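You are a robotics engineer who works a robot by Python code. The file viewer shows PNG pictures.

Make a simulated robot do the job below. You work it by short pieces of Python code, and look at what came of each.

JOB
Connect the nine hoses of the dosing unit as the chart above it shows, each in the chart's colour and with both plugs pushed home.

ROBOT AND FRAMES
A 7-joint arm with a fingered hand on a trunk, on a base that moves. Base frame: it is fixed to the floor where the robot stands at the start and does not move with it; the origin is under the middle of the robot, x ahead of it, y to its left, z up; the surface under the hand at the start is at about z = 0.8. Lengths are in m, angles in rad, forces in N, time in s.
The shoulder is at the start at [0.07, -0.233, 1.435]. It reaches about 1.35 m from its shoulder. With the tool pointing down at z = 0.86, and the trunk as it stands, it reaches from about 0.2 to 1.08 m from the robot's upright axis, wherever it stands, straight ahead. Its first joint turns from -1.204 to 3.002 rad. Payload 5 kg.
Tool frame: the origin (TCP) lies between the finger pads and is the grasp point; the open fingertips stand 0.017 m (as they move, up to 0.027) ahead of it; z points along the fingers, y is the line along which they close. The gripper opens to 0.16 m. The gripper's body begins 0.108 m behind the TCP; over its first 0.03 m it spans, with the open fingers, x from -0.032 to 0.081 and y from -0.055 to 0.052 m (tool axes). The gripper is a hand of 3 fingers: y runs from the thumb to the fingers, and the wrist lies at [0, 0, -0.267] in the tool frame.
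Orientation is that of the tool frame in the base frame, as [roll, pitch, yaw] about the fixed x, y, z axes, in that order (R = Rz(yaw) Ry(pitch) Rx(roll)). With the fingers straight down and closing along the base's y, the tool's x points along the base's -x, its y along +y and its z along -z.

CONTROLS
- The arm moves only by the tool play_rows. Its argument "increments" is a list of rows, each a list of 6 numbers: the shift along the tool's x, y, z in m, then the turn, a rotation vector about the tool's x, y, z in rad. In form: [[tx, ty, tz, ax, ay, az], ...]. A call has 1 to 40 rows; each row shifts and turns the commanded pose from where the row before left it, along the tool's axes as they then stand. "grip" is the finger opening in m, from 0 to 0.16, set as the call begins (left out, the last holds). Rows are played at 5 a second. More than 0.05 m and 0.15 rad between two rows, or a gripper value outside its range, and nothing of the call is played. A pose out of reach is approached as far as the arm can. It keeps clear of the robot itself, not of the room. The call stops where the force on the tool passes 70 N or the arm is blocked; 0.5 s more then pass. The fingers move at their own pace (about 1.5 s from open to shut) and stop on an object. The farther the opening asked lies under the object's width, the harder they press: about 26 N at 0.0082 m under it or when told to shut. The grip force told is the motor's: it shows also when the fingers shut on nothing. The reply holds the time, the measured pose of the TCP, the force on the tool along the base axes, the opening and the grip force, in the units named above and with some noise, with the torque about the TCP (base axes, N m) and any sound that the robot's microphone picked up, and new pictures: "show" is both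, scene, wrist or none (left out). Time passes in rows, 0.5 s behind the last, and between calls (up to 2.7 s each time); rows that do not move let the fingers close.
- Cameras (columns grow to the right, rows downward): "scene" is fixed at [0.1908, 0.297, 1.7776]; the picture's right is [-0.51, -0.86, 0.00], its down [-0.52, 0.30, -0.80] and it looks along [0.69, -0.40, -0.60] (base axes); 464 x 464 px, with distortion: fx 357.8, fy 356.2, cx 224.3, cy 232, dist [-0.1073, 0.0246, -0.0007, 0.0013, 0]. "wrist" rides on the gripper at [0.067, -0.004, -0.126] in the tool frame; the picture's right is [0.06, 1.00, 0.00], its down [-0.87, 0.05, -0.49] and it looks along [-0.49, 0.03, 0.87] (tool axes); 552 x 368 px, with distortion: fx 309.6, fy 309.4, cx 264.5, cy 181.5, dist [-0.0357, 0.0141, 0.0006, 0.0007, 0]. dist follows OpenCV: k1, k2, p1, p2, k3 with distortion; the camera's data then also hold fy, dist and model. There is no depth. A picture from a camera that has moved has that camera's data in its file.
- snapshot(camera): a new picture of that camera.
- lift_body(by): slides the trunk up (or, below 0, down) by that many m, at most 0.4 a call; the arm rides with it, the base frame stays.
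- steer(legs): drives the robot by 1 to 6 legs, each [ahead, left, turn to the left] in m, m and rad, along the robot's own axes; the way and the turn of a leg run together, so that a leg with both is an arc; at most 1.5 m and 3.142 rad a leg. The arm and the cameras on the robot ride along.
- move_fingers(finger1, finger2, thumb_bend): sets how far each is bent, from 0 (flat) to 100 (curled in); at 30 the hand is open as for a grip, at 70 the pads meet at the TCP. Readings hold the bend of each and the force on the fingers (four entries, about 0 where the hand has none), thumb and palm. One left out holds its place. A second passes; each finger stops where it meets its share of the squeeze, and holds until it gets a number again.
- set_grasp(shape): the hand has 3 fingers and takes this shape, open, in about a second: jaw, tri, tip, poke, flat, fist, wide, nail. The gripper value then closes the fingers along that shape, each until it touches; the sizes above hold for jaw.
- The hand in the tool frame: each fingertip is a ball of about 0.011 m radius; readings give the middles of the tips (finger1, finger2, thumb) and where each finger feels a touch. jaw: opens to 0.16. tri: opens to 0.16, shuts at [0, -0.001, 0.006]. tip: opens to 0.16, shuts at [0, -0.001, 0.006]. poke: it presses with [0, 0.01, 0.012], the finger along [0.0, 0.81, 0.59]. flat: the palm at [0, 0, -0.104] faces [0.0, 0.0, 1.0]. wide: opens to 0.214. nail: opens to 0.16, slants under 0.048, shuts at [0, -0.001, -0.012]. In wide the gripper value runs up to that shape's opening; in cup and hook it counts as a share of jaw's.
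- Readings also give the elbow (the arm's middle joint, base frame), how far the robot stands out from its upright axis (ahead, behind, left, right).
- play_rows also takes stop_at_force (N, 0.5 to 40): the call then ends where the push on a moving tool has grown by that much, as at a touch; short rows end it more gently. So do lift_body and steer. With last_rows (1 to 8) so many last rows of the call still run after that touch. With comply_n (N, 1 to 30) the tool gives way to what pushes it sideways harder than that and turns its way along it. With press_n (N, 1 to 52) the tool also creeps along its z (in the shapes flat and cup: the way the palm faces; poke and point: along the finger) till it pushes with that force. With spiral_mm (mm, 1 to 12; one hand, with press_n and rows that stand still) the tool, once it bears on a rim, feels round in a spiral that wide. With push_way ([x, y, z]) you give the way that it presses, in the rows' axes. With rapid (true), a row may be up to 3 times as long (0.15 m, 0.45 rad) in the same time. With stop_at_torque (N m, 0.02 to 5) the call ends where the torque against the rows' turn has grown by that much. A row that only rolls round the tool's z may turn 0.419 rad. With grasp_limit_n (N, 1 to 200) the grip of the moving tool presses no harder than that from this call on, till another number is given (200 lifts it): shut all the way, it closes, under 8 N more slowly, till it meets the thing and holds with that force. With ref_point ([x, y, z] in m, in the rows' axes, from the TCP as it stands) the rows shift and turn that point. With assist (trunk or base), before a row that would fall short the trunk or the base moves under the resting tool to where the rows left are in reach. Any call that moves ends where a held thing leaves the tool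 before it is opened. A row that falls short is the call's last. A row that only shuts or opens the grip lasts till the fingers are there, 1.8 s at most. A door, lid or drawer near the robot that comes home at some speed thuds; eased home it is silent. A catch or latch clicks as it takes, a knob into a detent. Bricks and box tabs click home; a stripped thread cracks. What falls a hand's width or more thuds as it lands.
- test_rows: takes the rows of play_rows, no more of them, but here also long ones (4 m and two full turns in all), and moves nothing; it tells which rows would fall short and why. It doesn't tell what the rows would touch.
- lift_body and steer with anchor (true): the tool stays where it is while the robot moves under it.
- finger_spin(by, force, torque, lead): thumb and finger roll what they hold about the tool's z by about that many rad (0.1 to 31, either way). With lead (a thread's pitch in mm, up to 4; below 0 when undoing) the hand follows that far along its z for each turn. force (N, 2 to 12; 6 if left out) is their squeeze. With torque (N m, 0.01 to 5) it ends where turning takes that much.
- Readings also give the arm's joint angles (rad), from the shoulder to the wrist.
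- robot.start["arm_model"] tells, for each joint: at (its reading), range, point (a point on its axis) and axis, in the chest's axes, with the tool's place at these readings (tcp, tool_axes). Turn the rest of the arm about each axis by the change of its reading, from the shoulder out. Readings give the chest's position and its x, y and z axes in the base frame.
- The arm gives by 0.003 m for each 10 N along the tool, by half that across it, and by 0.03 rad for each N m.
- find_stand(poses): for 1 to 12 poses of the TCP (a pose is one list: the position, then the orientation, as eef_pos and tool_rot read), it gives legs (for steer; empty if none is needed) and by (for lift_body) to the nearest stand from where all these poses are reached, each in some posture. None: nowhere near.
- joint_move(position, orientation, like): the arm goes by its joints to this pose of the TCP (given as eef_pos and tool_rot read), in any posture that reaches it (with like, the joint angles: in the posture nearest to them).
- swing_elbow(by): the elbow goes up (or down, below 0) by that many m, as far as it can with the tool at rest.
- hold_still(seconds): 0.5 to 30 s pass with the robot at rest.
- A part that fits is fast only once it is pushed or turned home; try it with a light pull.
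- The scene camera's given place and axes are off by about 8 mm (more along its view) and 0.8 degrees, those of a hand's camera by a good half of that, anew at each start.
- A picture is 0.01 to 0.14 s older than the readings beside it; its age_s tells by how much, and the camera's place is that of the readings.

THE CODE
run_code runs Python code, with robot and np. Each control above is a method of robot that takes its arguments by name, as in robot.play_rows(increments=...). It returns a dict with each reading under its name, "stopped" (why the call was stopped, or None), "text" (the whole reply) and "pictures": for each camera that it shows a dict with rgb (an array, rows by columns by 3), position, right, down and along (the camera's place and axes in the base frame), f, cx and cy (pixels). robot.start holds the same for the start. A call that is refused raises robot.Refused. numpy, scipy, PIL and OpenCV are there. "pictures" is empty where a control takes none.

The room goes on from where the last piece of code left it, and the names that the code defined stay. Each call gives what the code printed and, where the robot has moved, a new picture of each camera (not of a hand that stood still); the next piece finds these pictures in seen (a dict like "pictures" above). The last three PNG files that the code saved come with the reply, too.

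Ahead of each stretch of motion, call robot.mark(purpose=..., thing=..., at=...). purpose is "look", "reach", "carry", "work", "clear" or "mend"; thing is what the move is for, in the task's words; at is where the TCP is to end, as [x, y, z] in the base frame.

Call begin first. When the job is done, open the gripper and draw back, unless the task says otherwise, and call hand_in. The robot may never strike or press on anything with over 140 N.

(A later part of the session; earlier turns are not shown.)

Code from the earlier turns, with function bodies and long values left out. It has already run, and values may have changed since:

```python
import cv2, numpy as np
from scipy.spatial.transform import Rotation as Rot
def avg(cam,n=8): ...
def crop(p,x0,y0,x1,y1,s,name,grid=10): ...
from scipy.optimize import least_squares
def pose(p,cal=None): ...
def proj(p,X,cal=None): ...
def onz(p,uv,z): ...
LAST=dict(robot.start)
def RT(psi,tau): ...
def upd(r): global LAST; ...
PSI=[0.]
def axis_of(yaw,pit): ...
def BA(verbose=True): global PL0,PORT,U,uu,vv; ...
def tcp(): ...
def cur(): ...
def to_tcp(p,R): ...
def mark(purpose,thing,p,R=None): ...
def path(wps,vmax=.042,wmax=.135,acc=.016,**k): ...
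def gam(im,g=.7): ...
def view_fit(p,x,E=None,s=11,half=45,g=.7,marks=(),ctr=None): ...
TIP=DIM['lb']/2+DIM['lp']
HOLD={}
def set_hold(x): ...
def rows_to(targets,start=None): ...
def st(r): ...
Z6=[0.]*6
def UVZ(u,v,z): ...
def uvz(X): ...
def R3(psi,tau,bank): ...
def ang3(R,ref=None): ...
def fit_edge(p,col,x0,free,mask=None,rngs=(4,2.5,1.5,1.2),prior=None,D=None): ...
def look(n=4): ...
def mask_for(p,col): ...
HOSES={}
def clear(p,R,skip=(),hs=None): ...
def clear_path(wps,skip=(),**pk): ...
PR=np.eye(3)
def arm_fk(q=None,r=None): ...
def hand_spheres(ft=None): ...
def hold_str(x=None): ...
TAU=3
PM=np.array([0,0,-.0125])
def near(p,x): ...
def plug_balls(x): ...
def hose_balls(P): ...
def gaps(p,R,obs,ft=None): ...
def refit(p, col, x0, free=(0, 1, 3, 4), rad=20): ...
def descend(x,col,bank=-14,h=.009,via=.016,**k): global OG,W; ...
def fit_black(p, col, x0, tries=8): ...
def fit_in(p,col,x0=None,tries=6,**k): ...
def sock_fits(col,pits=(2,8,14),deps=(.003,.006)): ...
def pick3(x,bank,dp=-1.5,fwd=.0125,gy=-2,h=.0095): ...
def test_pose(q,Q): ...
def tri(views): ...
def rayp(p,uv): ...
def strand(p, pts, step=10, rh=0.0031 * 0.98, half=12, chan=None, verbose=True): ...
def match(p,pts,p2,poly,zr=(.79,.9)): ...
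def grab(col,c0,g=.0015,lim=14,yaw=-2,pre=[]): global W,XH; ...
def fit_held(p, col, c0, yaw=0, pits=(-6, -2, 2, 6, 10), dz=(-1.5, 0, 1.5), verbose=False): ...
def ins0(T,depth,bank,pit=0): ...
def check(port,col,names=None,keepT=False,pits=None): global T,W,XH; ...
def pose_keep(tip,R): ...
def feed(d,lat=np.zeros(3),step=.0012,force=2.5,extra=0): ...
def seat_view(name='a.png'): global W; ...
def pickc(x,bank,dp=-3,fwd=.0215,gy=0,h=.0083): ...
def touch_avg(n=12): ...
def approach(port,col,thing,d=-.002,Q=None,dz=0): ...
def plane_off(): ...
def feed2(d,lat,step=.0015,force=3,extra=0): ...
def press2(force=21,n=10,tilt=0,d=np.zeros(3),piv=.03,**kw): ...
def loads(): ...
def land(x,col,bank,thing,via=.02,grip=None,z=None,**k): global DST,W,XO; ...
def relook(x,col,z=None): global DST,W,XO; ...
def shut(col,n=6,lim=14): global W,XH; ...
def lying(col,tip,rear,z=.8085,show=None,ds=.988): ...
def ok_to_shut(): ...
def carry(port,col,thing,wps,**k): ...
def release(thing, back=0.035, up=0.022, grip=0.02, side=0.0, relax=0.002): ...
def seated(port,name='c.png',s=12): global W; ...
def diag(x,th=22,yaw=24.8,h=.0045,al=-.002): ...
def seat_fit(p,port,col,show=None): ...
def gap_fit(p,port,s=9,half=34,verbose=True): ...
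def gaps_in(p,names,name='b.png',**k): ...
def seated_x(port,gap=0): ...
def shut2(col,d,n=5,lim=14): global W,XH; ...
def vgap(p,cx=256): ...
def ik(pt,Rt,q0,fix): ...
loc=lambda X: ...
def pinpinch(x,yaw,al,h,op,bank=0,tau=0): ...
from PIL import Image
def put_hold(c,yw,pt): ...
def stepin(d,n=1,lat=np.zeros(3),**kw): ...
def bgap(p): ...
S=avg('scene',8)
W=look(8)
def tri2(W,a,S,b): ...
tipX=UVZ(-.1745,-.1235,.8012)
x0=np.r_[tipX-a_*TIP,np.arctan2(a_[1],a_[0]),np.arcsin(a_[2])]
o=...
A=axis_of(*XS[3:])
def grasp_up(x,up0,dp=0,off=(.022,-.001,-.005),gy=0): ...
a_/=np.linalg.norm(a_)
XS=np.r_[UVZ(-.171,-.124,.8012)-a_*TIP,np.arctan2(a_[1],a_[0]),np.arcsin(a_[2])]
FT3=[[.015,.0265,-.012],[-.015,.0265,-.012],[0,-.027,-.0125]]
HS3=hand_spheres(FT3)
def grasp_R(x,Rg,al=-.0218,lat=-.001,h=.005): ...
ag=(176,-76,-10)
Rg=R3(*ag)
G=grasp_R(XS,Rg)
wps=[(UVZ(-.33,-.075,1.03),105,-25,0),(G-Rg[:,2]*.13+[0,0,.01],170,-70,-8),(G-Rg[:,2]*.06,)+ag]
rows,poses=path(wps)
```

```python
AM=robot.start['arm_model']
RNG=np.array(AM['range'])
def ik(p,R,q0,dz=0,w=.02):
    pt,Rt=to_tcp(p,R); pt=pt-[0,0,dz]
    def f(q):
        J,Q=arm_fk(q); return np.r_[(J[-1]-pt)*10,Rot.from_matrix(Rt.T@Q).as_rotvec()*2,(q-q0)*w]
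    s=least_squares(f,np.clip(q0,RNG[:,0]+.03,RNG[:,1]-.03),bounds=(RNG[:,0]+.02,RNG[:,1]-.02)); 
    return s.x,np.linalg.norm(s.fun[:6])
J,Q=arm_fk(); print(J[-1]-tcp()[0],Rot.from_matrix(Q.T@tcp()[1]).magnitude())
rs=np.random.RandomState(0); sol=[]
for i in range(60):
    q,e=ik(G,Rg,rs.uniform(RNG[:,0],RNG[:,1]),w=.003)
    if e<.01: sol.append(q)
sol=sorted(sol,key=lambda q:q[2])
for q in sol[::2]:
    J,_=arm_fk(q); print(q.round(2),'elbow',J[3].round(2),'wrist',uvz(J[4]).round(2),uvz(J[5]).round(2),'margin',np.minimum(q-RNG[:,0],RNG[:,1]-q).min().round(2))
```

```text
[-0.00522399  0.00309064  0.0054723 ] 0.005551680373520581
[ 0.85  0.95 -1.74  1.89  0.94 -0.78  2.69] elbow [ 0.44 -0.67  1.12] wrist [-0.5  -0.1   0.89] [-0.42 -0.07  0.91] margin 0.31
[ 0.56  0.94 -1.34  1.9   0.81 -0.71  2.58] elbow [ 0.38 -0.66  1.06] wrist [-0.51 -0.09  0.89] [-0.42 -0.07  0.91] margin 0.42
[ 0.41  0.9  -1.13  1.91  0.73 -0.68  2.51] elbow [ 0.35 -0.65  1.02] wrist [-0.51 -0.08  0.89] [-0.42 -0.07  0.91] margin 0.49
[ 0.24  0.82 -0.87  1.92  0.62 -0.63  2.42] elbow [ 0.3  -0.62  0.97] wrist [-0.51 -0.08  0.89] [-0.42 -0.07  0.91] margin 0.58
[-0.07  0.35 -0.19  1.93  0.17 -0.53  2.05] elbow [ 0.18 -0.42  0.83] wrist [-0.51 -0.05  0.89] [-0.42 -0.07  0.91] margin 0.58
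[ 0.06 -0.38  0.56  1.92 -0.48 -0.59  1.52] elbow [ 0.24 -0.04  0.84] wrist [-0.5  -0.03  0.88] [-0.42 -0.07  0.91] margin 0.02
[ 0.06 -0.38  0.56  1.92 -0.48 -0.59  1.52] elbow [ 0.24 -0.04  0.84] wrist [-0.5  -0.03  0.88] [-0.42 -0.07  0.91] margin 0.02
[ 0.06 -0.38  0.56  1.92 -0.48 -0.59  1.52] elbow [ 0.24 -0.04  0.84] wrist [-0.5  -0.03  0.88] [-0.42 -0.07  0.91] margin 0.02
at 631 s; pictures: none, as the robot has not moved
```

```python
pre=G-Rg[:,2]*.13+[0,0,.01]
for name,w,k in[('slow',[(UVZ(-.33,-.075,1.03),105,-25,0),(pre,170,-70,-8),(G,)+ag],dict(wmax=.085)),
              ('tilt first',[(UVZ(-.35,-.075,1.08),95,-55,0),(UVZ(-.35,-.075,.95),140,-70,-5),(pre,170,-72,-8),(G,)+ag],dict(wmax=.11)),
              ('turn first',[(UVZ(-.35,-.075,1.05),165,-5,0),(pre,175,-68,-8),(G,)+ag],dict(wmax=.11)),
              ('low first',[(UVZ(-.36,-.075,1.0),70,0,0),(UVZ(-.35,-.075,.9),130,-25,0),(pre,172,-68,-8),(G,)+ag],dict(wmax=.11))]:
    rows,poses=path(w,**k); print(name,len(rows),robot.test_rows(increments=rows[:40])['text'].split('\n')[0][:260])
q0=np.array(LAST['joint angles']); 
for like in([.85,.95,-1.74,1.89,.94,-.78,2.69],[.5,.94,-1.3,1.9,.8,-.7,2.56]):
    q1,e=ik(pre-Rg[:,2]*.02+[0,0,.01],Rg,np.array(like)); print(q1.round(2),e)
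    for s_ in np.linspace(0,1,9):
        J,Q=arm_fk(q0+(q1-q0)*s_); P_=J[-1]+Q@PM; c=clear(P_,Q@PR); print('  ',uvz(P_).round(3),np.round(ang3(Q@PR,120)),min(c.items(),key=lambda kv:kv[1][0]))
```

```text
slow 35 would fall short: row 25, 26, 27, 28, 31 (row 25: joint 3, 5 at its end (1 is at the shoulder); short by 0.008 m and 0.087 rad; another posture of the arm reaches the last pose; with assist the robot looks for a place from which the rows are in reach)
tilt first 29 would fall short: row 14, 15, 16, 17, 18, 19, 20, 21, 22, 23, 24, 25, 26, 27, 28 (row 14: joint 3, 5 at its end (1 is at the shoulder); short by 0.003 m and 0.035 rad; another posture of the arm reaches the last pose; with assist the robot looks for a place fr
turn first 33 would fall short: row 28, 29 (row 28: joint 3, 7 at its end (1 is at the shoulder); short by 0.018 m and 0.087 rad; another posture of the arm reaches the last pose; with assist the robot looks for a place from which the rows are in reach)
low first 29 would fall short: row 23, 25, 26, 27, 28 (row 23: joint 3, 5 at its end (1 is at the shoulder); short by 0.007 m and 0.087 rad; another posture of the arm reaches the last pose; with assist the robot looks for a place from which the rows are in reach)
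[ 0.7   1.05 -1.75  2.22  1.3  -0.76  2.3 ] 0.00032945139555049554
   [-0.275 -0.07   1.136] [45. -0. -0.] ('blue', (77, 'f2'))
   [-0.235  0.021  1.051] [37. 13. 10.] ('blue', (11, 'f2'))
   [-0.21   0.107  1.005] [26. 22. 27.] ('blue', (-23, 'palm'))
   [-0.194  0.167  0.992] [ 9. 23. 48.] ('blue', (5, 'wrist'))
   [-0.182  0.185  0.996] [-31.  -2.  67.] ('blue', (38, 'wrist'))
   [-0.178  0.157  1.001] [255. -61.  63.] ('blue', (41, 'palm'))
   [-0.194  0.09   0.989] [219. -81.  40.] ('blue', (35, 'f1'))
   [-0.239 -0.002  0.956] [198. -82.  14.] ('yel', (65, 'f2'))
   [-0.32  -0.098  0.905] [176. -76. -10.] ('table', (71, 'f2'))
[ 0.35  1.03 -1.3   2.23  1.1  -0.71  2.25] 0.00024308389385662267
   [-0.275 -0.07   1.136] [45. -0. -0.] ('blue', (77, 'f2'))
   [-0.238  0.038  1.048] [38. 13. 12.] ('blue', (18, 'f2'))
   [-0.217  0.138  1.004] [28. 22. 29.] ('blue', (-18, 'palm'))
   [-0.202  0.204  0.996] [10. 21. 51.] ('blue', (20, 'wrist'))
   [-0.188  0.221  1.004] [-36. -10.  68.] ('blue', (49, 'wrist'))
   [-0.181  0.186  1.009] [251. -68.  61.] ('blue', (54, 'palm'))
   [-0.193  0.109  0.994] [219. -82.  37.] ('blue', (34, 'f1'))
   [-0.237  0.008  0.958] [198. -82.  12.] ('yel', (66, 'f2'))
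   [-0.32  -0.098  0.905] [176. -76. -10.] ('table', (71, 'f2'))
at 631 s; pictures: scene, wrist
```

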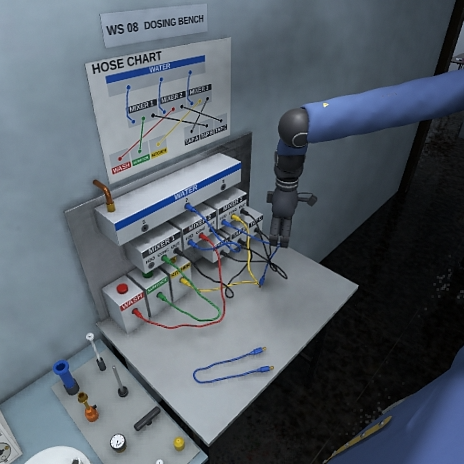

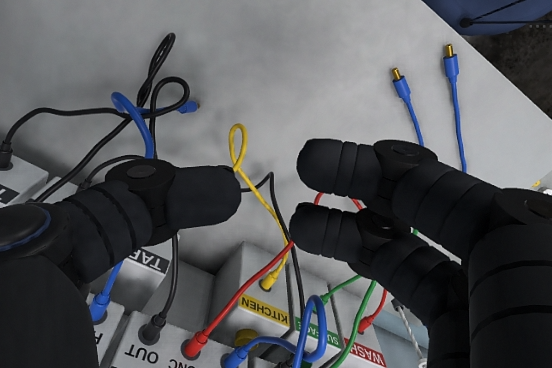

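```python
def slerp(A,B,t): return A@Rot.from_rotvec(Rot.from_matrix(A.T@B).as_rotvec()*t).as_matrix()
def pathR(wps,vmax=.042,wmax=.135,acc=.016,blend=.06,start=None):
    f=1.
    Q=[start or cur()]+list(wps); mix=lambda a,b,t:(a[0]+(b[0]-a[0])*t,slerp(a[1],b[1],t)); D=[Q[0]]; tt=np.linspace(0,1,17)[1:]
    for i in range(1,len(Q)):
        a=D[-1]
        if i<len(Q)-1:
            e=mix(Q[i],Q[i-1],min(.5,blend/max(np.linalg.norm(Q[i][0]-Q[i-1][0]),1e-6))); g=mix(Q[i],Q[i+1],min(.5,blend/max(np.linalg.norm(Q[i][0]-Q[i+1][0]),1e-6)))
            D+=[mix(a,e,t) for t in tt]+[mix(mix(e,Q[i],t),mix(Q[i],g,t),t) for t in tt]
        else: D+=[mix(a,Q[i],t) for t in tt]
    k=vmax/wmax; s=np.r_[0,np.cumsum([max(np.linalg.norm(b[0]-a[0]),k*Rot.from_matrix(a[1].T@b[1]).magnitude(),1e-9) for a,b in zip(D,D[1:])])]; L=s[-1]
    while True:
        for n in range(1,300):
            v=np.array([min(vmax*f,acc*f*(i+.7),(acc*f*.75)*(n-i-.4)) for i in range(n)])
            if v.sum()>=L: break
        poses=[]
        for ti in np.cumsum(v)/v.sum()*L:
            j=min(np.searchsorted(s,ti,'right')-1,len(D)-2); poses.append(mix(D[j],D[j+1],(ti-s[j])/(s[j+1]-s[j])))
        rows=rows_to(poses,start=Q[0]); A_=np.array(rows)
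        if np.linalg.norm(A_[:,:3],axis=1).max()<.048 and np.linalg.norm(A_[:,3:],axis=1).max()<.147: return rows,poses
        f*=.93
def clear_poses(poses,skip=(),lim=60):
    best={}
    for i,(p,R) in enumerate(poses):
        for k,v in clear(p,R,skip).items():
            if k not in best or v[0]<best[k][0]: best[k]=v+(i,)
    return {k:v for k,v in best.items() if v[0]<lim}
def Rzx(z,fw):
    # hand from its finger direction and the way a held plug points, both in (u,v,z)
    B3=np.stack([uu,vv,[0,0,1]],1); z=B3@np.array(z,float); z/=np.linalg.norm(z); x=-B3@np.array(fw,float); x-=z*(x@z); x/=np.linalg.norm(x); return np.stack([x,np.cross(z,x),z],1)
B3=np.stack([uu,vv,[0,0,1]],1)
q1,e=ik(pre,Rg,np.array([.6,1,-1.5,2.1,1.1,-.7,2.4])); Rs_=[]
for s_ in np.linspace(0,1,5):
    J,Q=arm_fk(q0+(q1-q0)*s_); Rs_.append(Q@PR); print((Rs_[-1][:,2]@B3).round(2),(-Rs_[-1][:,0]@B3).round(2))
print('geodesic',np.degrees(Rot.from_matrix(cur()[1].T@Rg).magnitude()),[(slerp(cur()[1],Rg,t)[:,2]@B3).round(2) for t in(.33,.66)])
for f_ in(1,.6,.3,0):
    mids=[slerp(slerp(cur()[1],Rg,t),Rs_[i],f_) for i,t in((1,.25),(2,.5),(3,.75))]
    w=[(UVZ(-.31,-.075,1.10),mids[0]),(UVZ(-.33,-.08,1.03),mids[1]),(UVZ(-.33,-.09,.96),mids[2]),(pre,Rg),(G,Rg)]
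    rows,poses=pathR(w); print(f_,len(rows),robot.test_rows(increments=rows[:40])['text'].split('\n')[0][:200],clear_poses(poses))
```

```text
[-0. -0. -1.] [ 0.87  0.49 -0.  ]
[ 0.29  0.49 -0.82] [ 0.95 -0.01  0.32]
[ 0.64  0.66 -0.4 ] [ 0.7  -0.71 -0.05]
[ 0.94  0.3  -0.14] [ 0.09 -0.63 -0.77]
[ 0.93 -0.29 -0.24] [-0.17  0.24 -0.96]
geodesic 135.7749523257463 [array([ 0.23, -0.43, -0.87]), array([ 0.61, -0.56, -0.56])]
1 35 every row is in reach {'table': (16, 'f2', 34), 'K2': (39, 'th', 34), 'K1': (-14, 'f1', 34), 'yel': (-9, 'th', 33), 'K3': (26, 'f1', 31), 'B1': (22, 'f1', 33)}
0.6 35 every row is in reach {'table': (16, 'f2', 34), 'K2': (39, 'th', 34), 'K1': (-14, 'f1', 34), 'yel': (-9, 'th', 33), 'K3': (26, 'f1', 31), 'B1': (22, 'f1', 33)}
0.3 25 would fall short: row 13, 14, 15, 16, 17, 18, 19 (row 13: joint 3, 5 at its end (1 is at the shoulder); short by 0.003 m and 0.07 rad; another posture of the arm reaches the last pose; with assist the {'table': (16, 'f2', 24), 'K2': (39, 'th', 24), 'K1': (-14, 'f1', 24), 'yel': (-9, 'th', 23), 'K3': (26, 'f1', 21), 'B1': (22, 'f1', 23)}
0 23 would fall short: row 12, 13, 14, 15, 16, 17, 18 (row 12: joint 3, 5 at its end (1 is at the shoulder); short by 0.005 m and 0.052 rad; another posture of the arm reaches the last pose; with assist th {'table': (16, 'f2', 22), 'K2': (39, 'th', 22), 'K1': (-14, 'f1', 22), 'yel': (-9, 'th', 21), 'K3': (26, 'f1', 19), 'B1': (22, 'f1', 21)}
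at 631 s; pictures: scene, wrist
```

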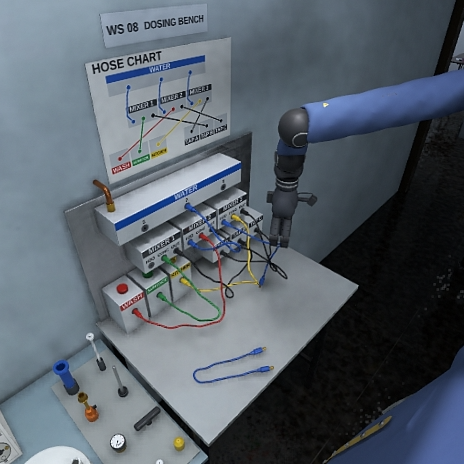

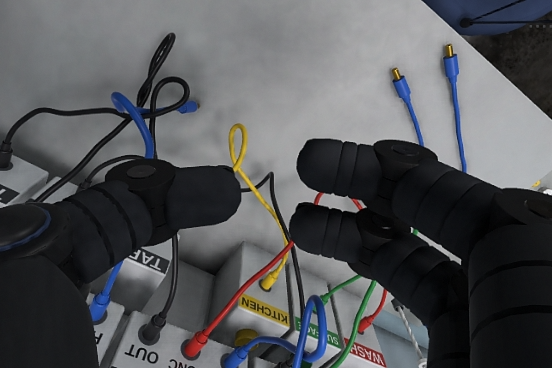

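```python
def goR(wps,kw={},settle=1,test=True,**pk):
    rows,poses=pathR(wps,**pk); rows=rows+[Z6]*settle
    if test:
        t=robot.test_rows(increments=rows[:40])
        if not t['text'].startswith('every row'): raise RuntimeError(t['text'])
    for i in range(0,len(rows),40):
        r=upd(robot.play_rows(increments=rows[i:i+40],**kw))
        if r['stopped']: break
    p,R=cur(); PSI[0]=ang3(R,PSI[0])[0]
    print(len(rows),'rows; err mm',((p-wps[-1][0])@B3*1000).round(1),'deg',round(np.degrees(Rot.from_matrix(R.T@wps[-1][1]).magnitude()),1),'|',r['stopped'],'t',r['time'],'F',r['wrist_force'],'ff',r['finger forces'],r.get('heard',''),r['joint angles'])
    return r
f_=.65; mids=[slerp(slerp(cur()[1],Rg,t),Rs_[i],f_) for i,t in((1,.25),(2,.5),(3,.75))]
w=[(UVZ(-.31,-.075,1.10),mids[0]),(UVZ(-.33,-.08,1.03),mids[1]),(UVZ(-.33,-.09,.96),mids[2]),(pre,Rg),(G-Rg[:,2]*.085,Rg)]
print(clear_poses(pathR(w)[1]))
mark('reach','free plug of the blue hose',G,Rg)
r=goR(w,kw=dict(grip=.03),settle=2); PSI[0]=176
W=look(4); Image.fromarray(gam(W['rgb'])).resize((1104,736),Image.LANCZOS).save('a.png')
```

```text
{'table': (36, 'f2', 33), 'K1': (16, 'f1', 33), 'yel': (25, 'th', 33), 'K3': (41, 'f1', 33)}
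36 rows; err mm [-0.9 -3.   1.8] deg 0.1 | None t 638.9 F [-0.6, -0.4, -0.7] ff [0.0, 0.0, 0.0, 0.0, 0.0, 0.0]  [0.806, 1.002, -1.803, 2.075, 1.18, -0.785, 2.468]
at 639 s; pictures: scene, wrist, a.png
```

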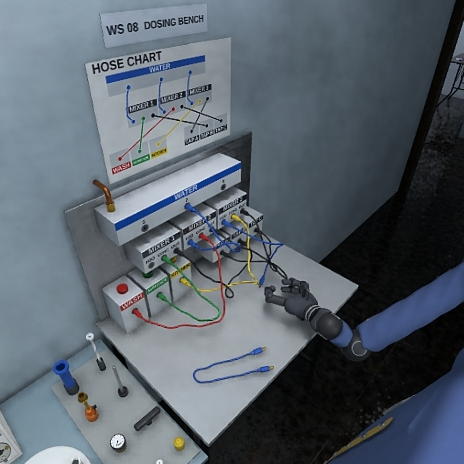

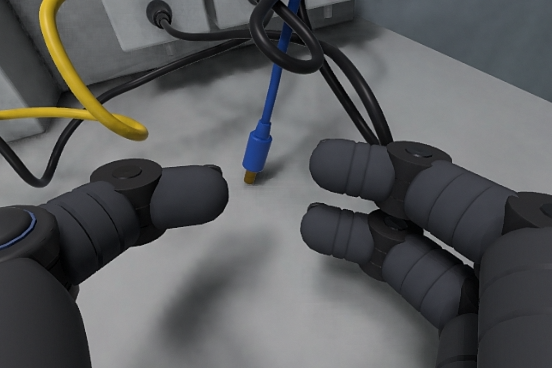

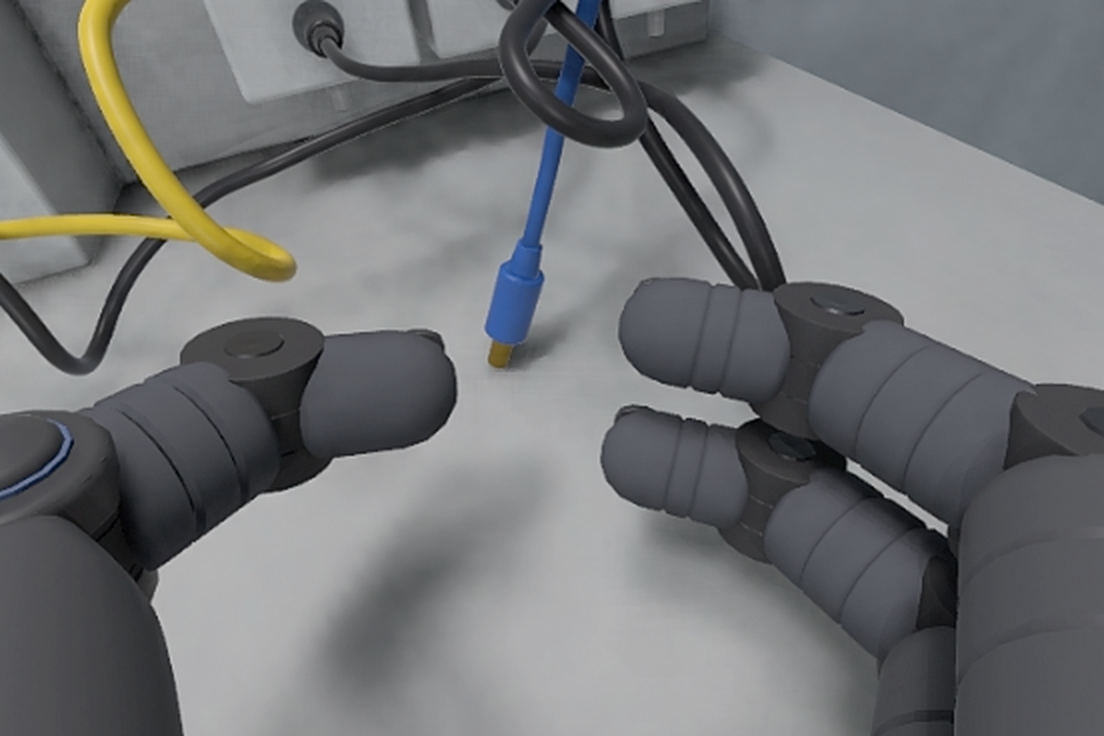

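```python
def fit_stand(W,tip_px=None,a0=None,x0=None,show='a.png',s=9,half=45):
    best=None
    for da in(-.15,0,.15):
        if x0 is None: tipX=onz(W,[tip_px],.8012); a=a0.copy()
        else: a=axis_of(*x0[3:]); tipX=x0[:3]+a*TIP
        a=a+uu*da; a/=np.linalg.norm(a); y0=np.r_[tipX-a*TIP,np.arctan2(a[1],a[0]),np.arcsin(a[2])]
        o=fit_edge(W,'B',y0,range(5),mask=mask_for(W,'B'),rngs=(5,4,3,2,1.5,1.2,1.2),prior=lambda y:np.r_[(y[:3]-y0[:3])/.01,(axis_of(*y[3:])-a)/.3]); sc=o[3]-.5*(len(o[1])-o[3])
        x=o[0].copy(); A=axis_of(*x[3:]); t=pose(W)[1]; tp=x[:3]+A*TIP; k=(.8012-t[2])/(tp[2]-t[2]); print(da,sc,round(o[2],2),'tip',uvz(tp),'axis',(A@B3).round(3),'scale to the bench',round(k,3))
        if best is None or sc>best[0]: best=(sc,o,k)
    o=best[1]; Image.fromarray(view_fit(W,o[0],o[1],s=s,half=half,g=.55)).save(show); return o[0].copy(),best[2]
W=look(6); XF,k_=fit_stand(W,(249.5,180.5),axis_of(*XS[3:]))
```

```text
-0.15 52.0 0.16 tip [-0.172  -0.1249  0.7988] axis [-0.038  0.394 -0.918] scale to the bench 0.985
0 57.5 0.13 tip [-0.1718 -0.1251  0.7996] axis [ 0.027  0.368 -0.929] scale to the bench 0.99
0.15 49.5 0.13 tip [-0.1712 -0.1254  0.7993] axis [ 0.093  0.333 -0.938] scale to the bench 0.988
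at 639 s; pictures: a.png
```

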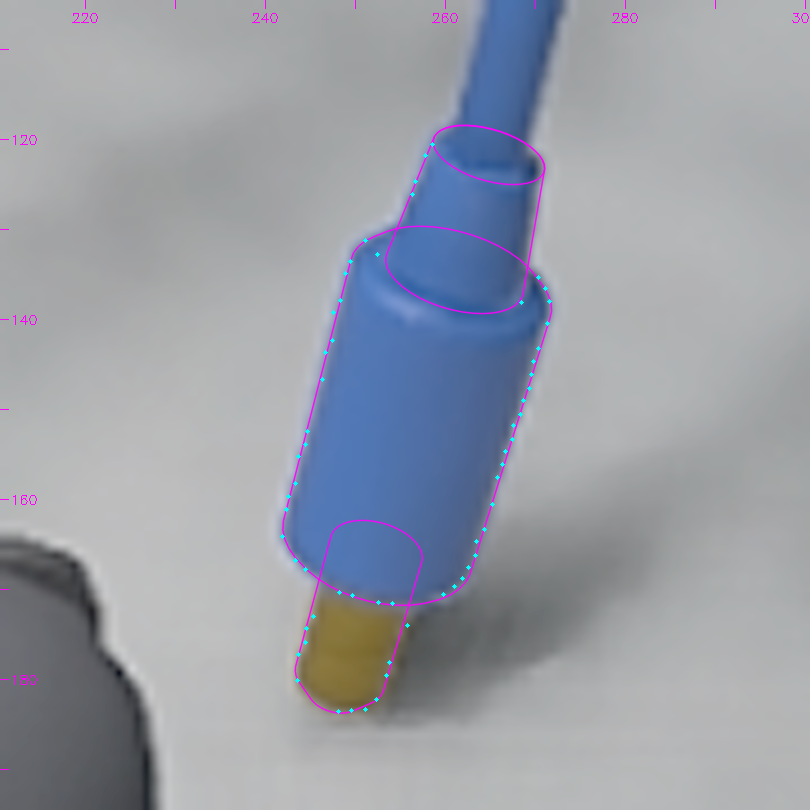

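```python
DS=.988; XS=near(W,XF)
for ag in[(176,-78,-14),(178,-79,-15)]:
    Rg=R3(*ag); G=grasp_R(XS,Rg,h=.005); B=Rg@RT(0,TAU).T; a=B.T@axis_of(*XS[3:]); print(ag,uvz(G),np.degrees([np.arctan2(a[1],a[0]),np.arcsin(a[2])]).round(1),clear_poses([(G,Rg)]))
ag=(176,-78,-14); Rg=R3(*ag); G=grasp_R(XS,Rg,h=.0055)
r=goR([(G-Rg[:,2]*.025,Rg),(G,Rg)],vmax=.018,acc=.008,settle=1,kw=dict(stop_at_force=6))
W=look(4); XF,k_=fit_stand(W,x0=XS,s=7,half=65); XO=near(W,XF); print(hold_str(XO))
```

```text
(176, -78, -14) [-0.1803 -0.1428  0.8488] [-6.9 -3.2] {'table': (11, 'f2', 0), 'K2': (39, 'th', 0), 'K1': (-15, 'f1', 0), 'yel': (-10, 'th', 0), 'K3': (35, 'cam', 0), 'B1': (27, 'f1', 0)}
(178, -79, -15) [-0.1803 -0.1429  0.8487] [-6.1 -3. ] {'table': (10, 'f2', 0), 'K2': (41, 'th', 0), 'K1': (-15, 'f1', 0), 'yel': (-10, 'th', 0), 'K3': (37, 'cam', 0), 'B1': (27, 'f1', 0)}
9 rows; err mm [-0.6  1.9  0.5] deg 0.2 | None t 643.1 F [-0.3, 0.1, -0.7] ff [0.0, 0.0, 0.1, 0.1, 0.0, 0.0]  [0.866, 0.937, -1.785, 1.888, 1.028, -0.757, 2.717]
-0.15 71.0 0.2 tip [-0.1736 -0.1252  0.7993] axis [-0.009  0.367 -0.93 ] scale to the bench 0.986
0 73.5 0.2 tip [-0.1737 -0.1251  0.7995] axis [-0.008  0.368 -0.93 ] scale to the bench 0.987
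0.15 58.5 0.21 tip [-0.1724 -0.1253  0.7981] axis [ 0.069  0.333 -0.94 ] scale to the bench 0.977
(array([21.8, -1.7, -8.1]), array([-6.4, -1.3]))
at 643 s; pictures: scene, wrist, a.png
```

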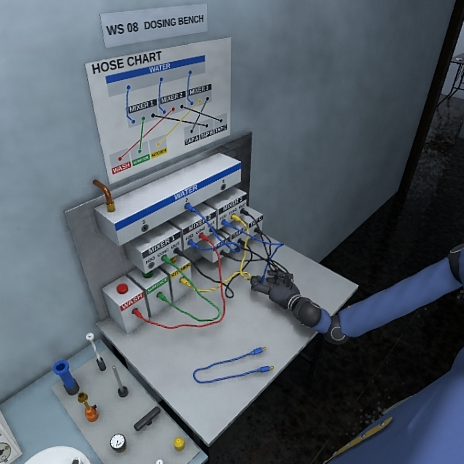

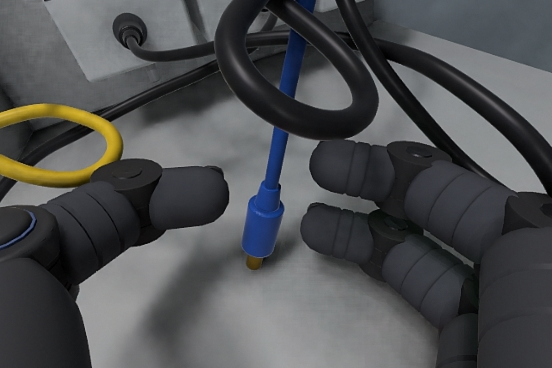

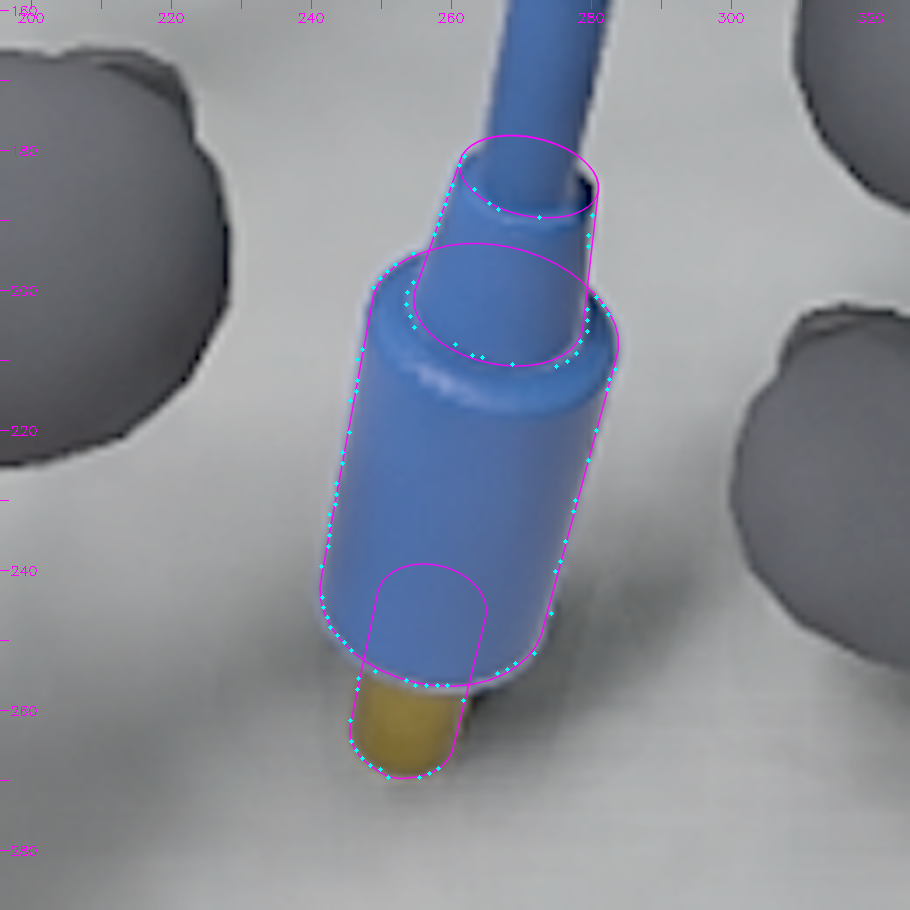

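```python
shut2('B',[0,0,-.002],n=5); print(hold_str())
```

```text
None | t 644.8 F(u,v,z) [0.  0.4 0.2] mean [-0.21, -0.23, -0.02] ff [0.0, 0.0, 0.0, 0.0, 1.6, 0.0] []
[[0.0153, 0.0076, -0.0111], [-0.0151, 0.012, -0.0113], [0.0, -0.0192, -0.012]] 0.0024 5.2 [None, None, [-0.0017, -0.0084, -0.0082]]
fit 15.0 0.27 17 21 hold (array([20.4, -2.5, -4.2]), array([ 1.7, -1.4]))
(array([20.4, -2.5, -4.2]), array([ 1.7, -1.4]))
at 645 s; pictures: scene, wrist, a.png
```

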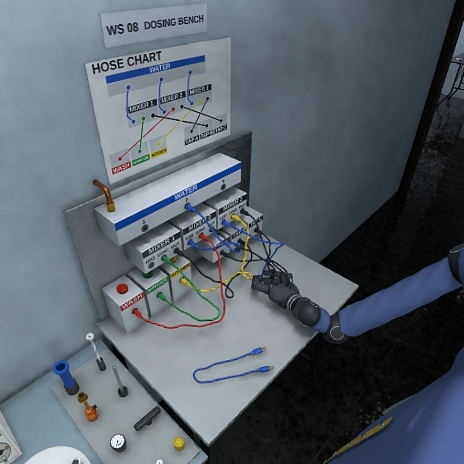

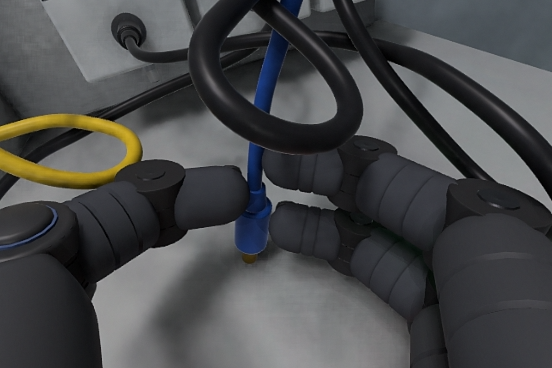

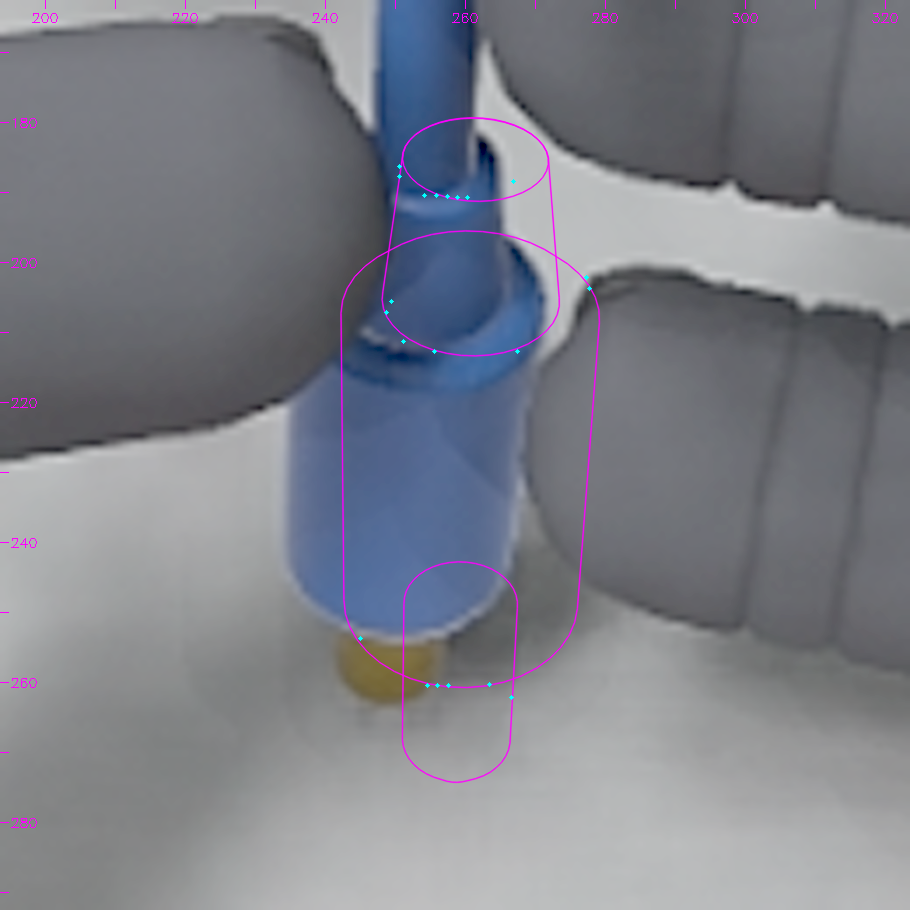

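```python
r=upd(robot.hold_still(seconds=.8)); st(r); print(r['fingertips'],r['opening'],r['finger_force'],r.get('touch'))
W=look(4); XH=fit_held(W,'B',[20,-5,-7],-3,pits=(-24,-18,-12,-6,0),dz=(-1.5,0,1.5)); set_hold(near(W,XH[0]))
Image.fromarray(view_fit(W,XH[0],XH[1],s=7,half=65,g=.5)).save('a.png')
```

```text
None | t 645.6 F(u,v,z) [-0.  -0.4  0.7] mean [-0.3, -0.18, 0.33] ff [0.0, 2.3, 0.0, 0.0, 4.2, 0.1] []
[[0.0148, 0.0084, -0.0113], [-0.0145, 0.0112, -0.0122], [-0.0001, -0.017, -0.0135]] 0.0017 5.4 [None, [-0.0137, 0.0034, -0.0073], [-0.0007, -0.008, -0.0078]]
fit 68.5 0.17 48 51 hold (array([21.1, -5.2, -7.9]), array([ -3.6, -10. ]))
at 646 s; pictures: scene, wrist, a.png
```

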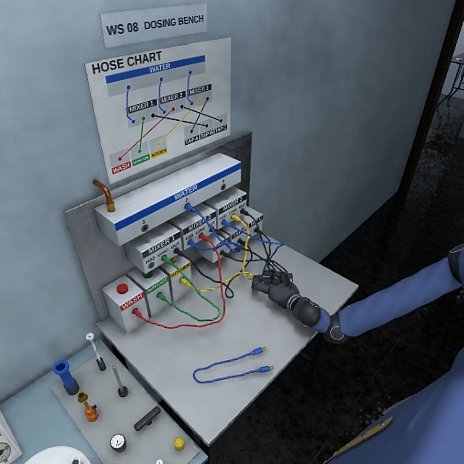

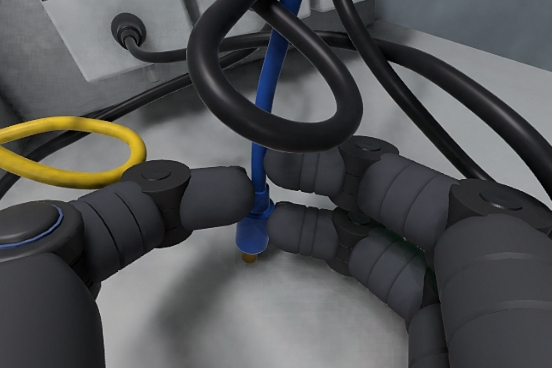

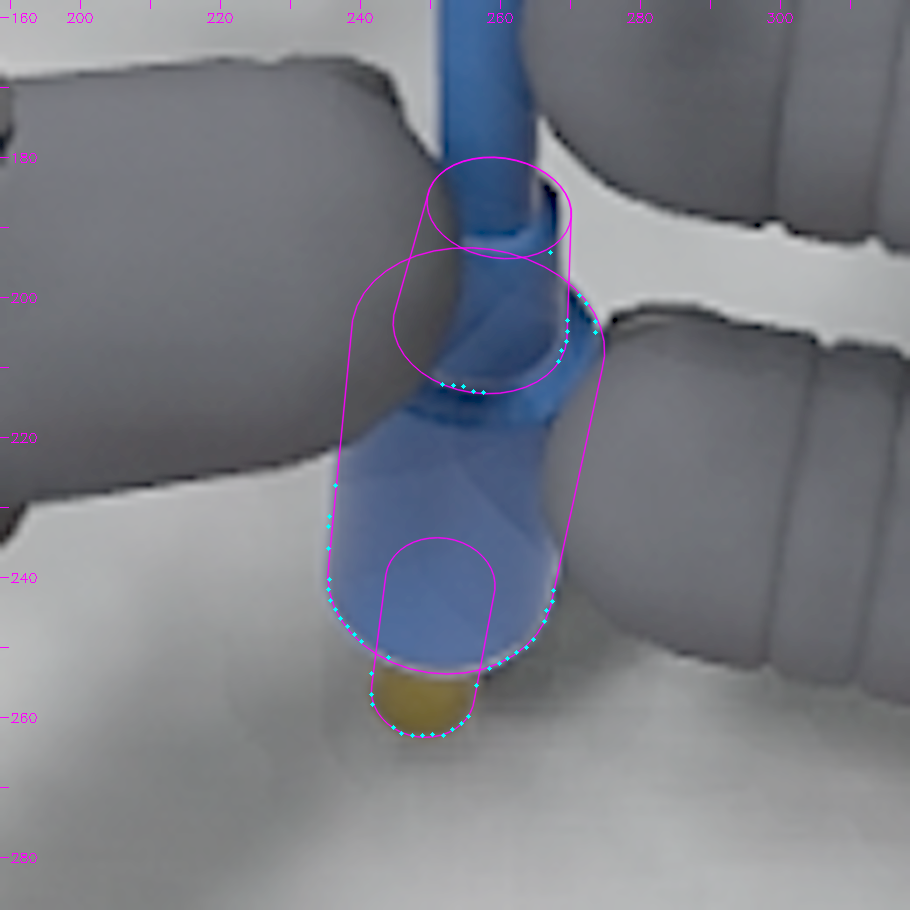

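```python
HS=hand_spheres(); T=PORT['W3']+[0,0,.001]-vv*.0004
q,Q=ins0(T,-.009,30,1.5); print(ang3(Q,15)); 
for b in(0,15,30,45):
    q_,Q_=ins0(T,.0157,b,1.5); print(b,np.round(ang3(Q_,15),1),clear_poses([(q_,Q_)]))
p,R=cur(); w=[(p-R[:,2]*.03+[0,0,.004],R),(UVZ(-.25,-.125,.872),R),(UVZ(-.305,-.125,.905),R)]
print(clear_poses(pathR(w)[1]))
mark('carry','blue hose plug to Water 3',q,Q)
r=goR(w,vmax=.02,acc=.008,settle=1); print(r['fingertips'],r.get('touch'))
W=look(3); XH=fit_held(W,'B',hold_str()[0],-2,pits=(-18,-14,-10,-6,-2),dz=(-1,0,1)); set_hold(near(W,XH[0]))
S=avg('scene',6); crop(gam(S['rgb']),205,195,335,325,8,'b.png')
```

```text
(np.float64(19.842272722837624), np.float64(16.551386807907548), np.float64(29.834092282564992))
0 [19.3 14.5 -0.1] {'unit': (13, 'f2-water', 0)}
15 [19.4 15.5 14.9] {'unit': (13, 'f2-water', 0)}
30 [19.8 16.6 29.8] {'unit': (13, 'f2-water', 0)}
45 [20.8 18.1 44.8] {'unit': (13, 'f2-water', 0)}
{'table': (18, 'f2', 0), 'K2': (49, 'th', 0), 'K1': (-15, 'f1', 0), 'yel': (-12, 'th', 0), 'K3': (23, 'f1', 2), 'B1': (13, 'f1', 0)}
11 rows; err mm [ 2.8  0.1 -0.8] deg 0.1 | None t 648.2 F [0.3, -0.3, -0.6] ff [0.0, 6.2, 0.0, 0.1, 8.6, 0.0]  [0.782, 1.065, -1.819, 2.175, 1.272, -0.726, 2.443]
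[[0.0158, 0.0056, -0.0108], [-0.0149, 0.0113, -0.0112], [-0.0003, -0.0158, -0.0122]] [None, [-0.0125, 0.0026, -0.005], [-0.0021, -0.0072, -0.0069]]
fit 79.5 0.15 56 61 hold (array([20.7, -5.2, -8.3]), array([-4.2, -9.5]))
at 650 s; pictures: scene, wrist, b.png
```

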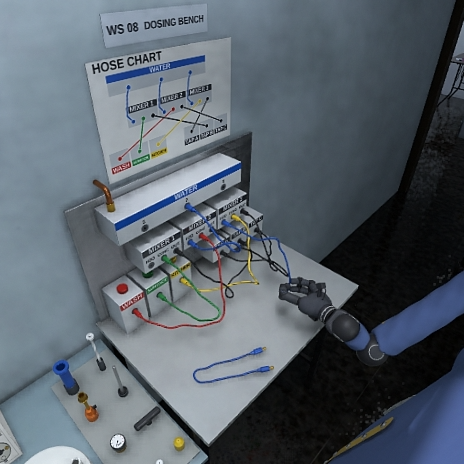

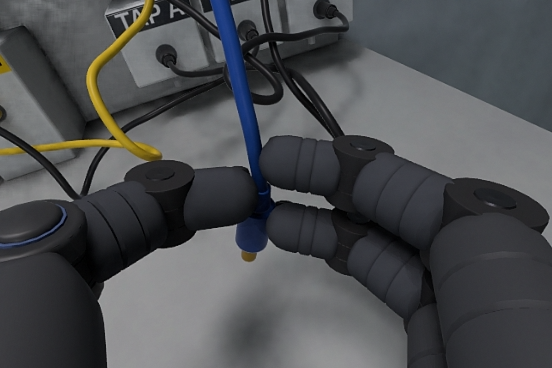

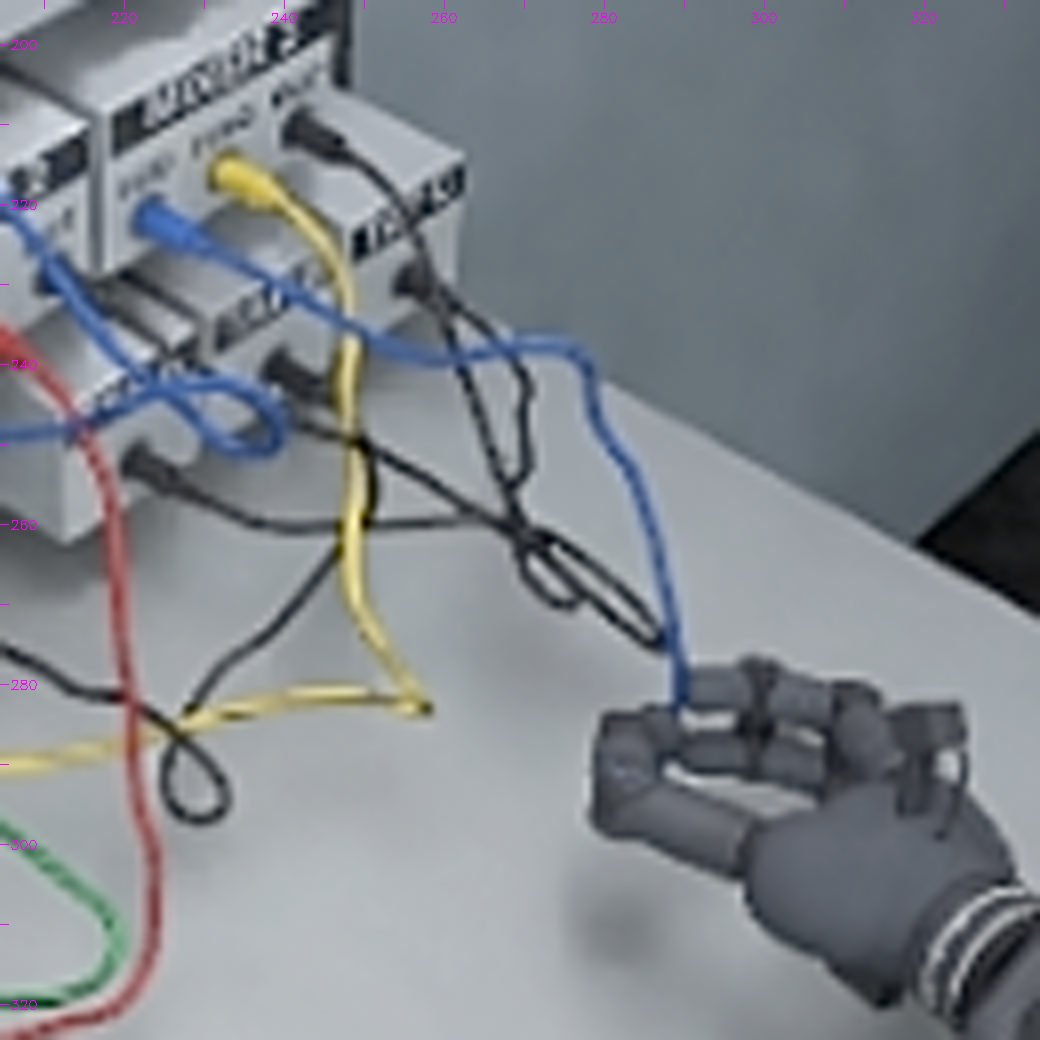

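```python
HS=hand_spheres(); q,Q=ins0(T,-.012,25,1.5); print(np.round(ang3(Q,15),1))
w=[(UVZ(-.305,-.165,.99),Rzx((.9,.25,-.3),(0,-.5,-.85))),(UVZ(-.255,-.195,1.10),Rzx((.6,.6,-.52),(.62,-.65,-.2))),(UVZ(-.16,-.15,1.168),Rzx((.36,.48,-.8),(.95,-.25,.25))),(q-uu*.03,Q),(q,Q)]
rows,poses=pathR(w); print(len(rows),clear_poses(poses,skip=('B1',)),robot.test_rows(increments=rows[:40])['text'].split('\n')[0][:250])
for p_,R_ in poses[::3]: print(uvz(p_).round(3),(R_@HOLD['a']@B3).round(2),(R_[:,2]@B3).round(2))
```

```text
[20.3 15.9 24.8]
28 {'unit': (40, 'f2-water', 27), 'K1': (57, 'f2', 0)} every row is in reach
[-0.302 -0.126  0.907] [ 0.1   0.27 -0.96] [ 0.94 -0.27 -0.2 ]
[-0.303 -0.14   0.936] [ 0.03  0.03 -1.  ] [ 0.98 -0.08 -0.19]
[-0.303 -0.155  0.97 ] [ 0.03 -0.25 -0.97] [ 0.96  0.14 -0.23]
[-0.295 -0.168  1.005] [ 0.14 -0.5  -0.86] [ 0.9   0.32 -0.29]
[-0.281 -0.179  1.042] [ 0.35 -0.65 -0.68] [ 0.8   0.47 -0.36]
[-0.261 -0.186  1.079] [ 0.58 -0.67 -0.46] [ 0.68  0.57 -0.46]
[-0.232 -0.182  1.114] [ 0.78 -0.58 -0.24] [ 0.54  0.6  -0.59]
[-0.188 -0.163  1.147] [ 0.93 -0.37 -0.05] [ 0.42  0.55 -0.72]
[-0.118 -0.124  1.173] [ 1.   -0.08  0.03] [ 0.28  0.45 -0.85]
[-0.064 -0.109  1.176] [ 1.   -0.01  0.02] [ 0.24  0.42 -0.87]
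at 653 s; pictures: scene, wrist
```

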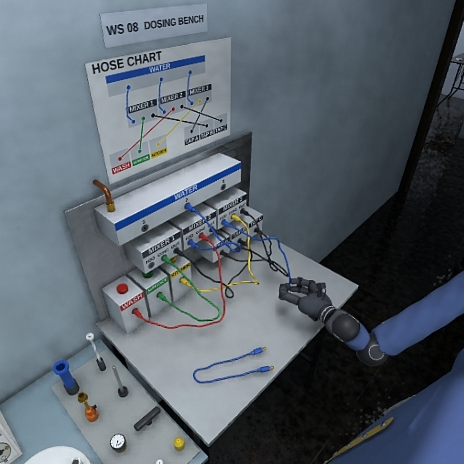

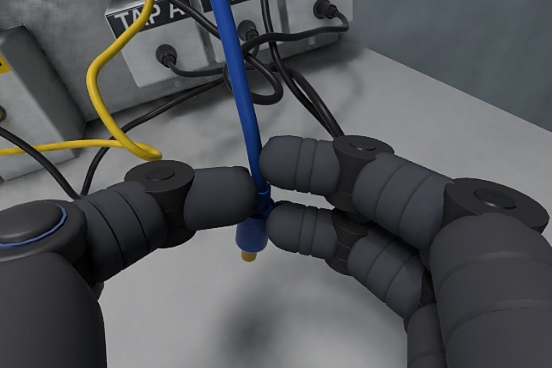

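```python
mark('carry','blue hose plug to Water 3',q,Q)
r=goR(w,vmax=.04,settle=2); PSI[0]=20; print(r['fingertips'],r.get('touch'))
if not r['stopped']:
    c,(yw,pt)=hold_str(); check('W3','B',pits=(pt-8,pt-4,pt,pt+4,pt+8,pt+12))
S=avg('scene',6); crop(gam(S['rgb']),170,140,320,290,6,'b.png')
```

```text
30 rows; err mm [-0.3 -0.5  1.9] deg 0.4 | None t 658.9 F [0.0, -0.4, 0.6] ff [0.1, 8.2, 0.0, 0.0, 11.9, 0.0]  [1.857, 0.778, -1.785, 1.454, -1.131, 0.489, 0.522]
[[0.0158, 0.0056, -0.0108], [-0.0154, 0.0093, -0.011], [-0.0003, -0.0158, -0.0122]] [None, [-0.0116, 0.0026, -0.0041], [-0.0033, -0.0074, -0.006]]
fit 65.5 0.17 51 54 hold (array([19.8, -5.5, -7.6]), array([ -3.7, -11.3]))
ports [('W3', array([0.8, 2.3]), 1.014, 41)] offset u,v,z [-0.1 -0.1  1.6]
tip err (array([-13. ,  -0.9,   0.9]), array([0.3, 0. ])) {'rear': [-36.5, 8.8, 2.0], 'front': [-6.6, 10.5, 11.5], 'thumb': [-19.9, -11.9, -1.9]}
at 659 s; pictures: scene, wrist, a.png, b.png
```

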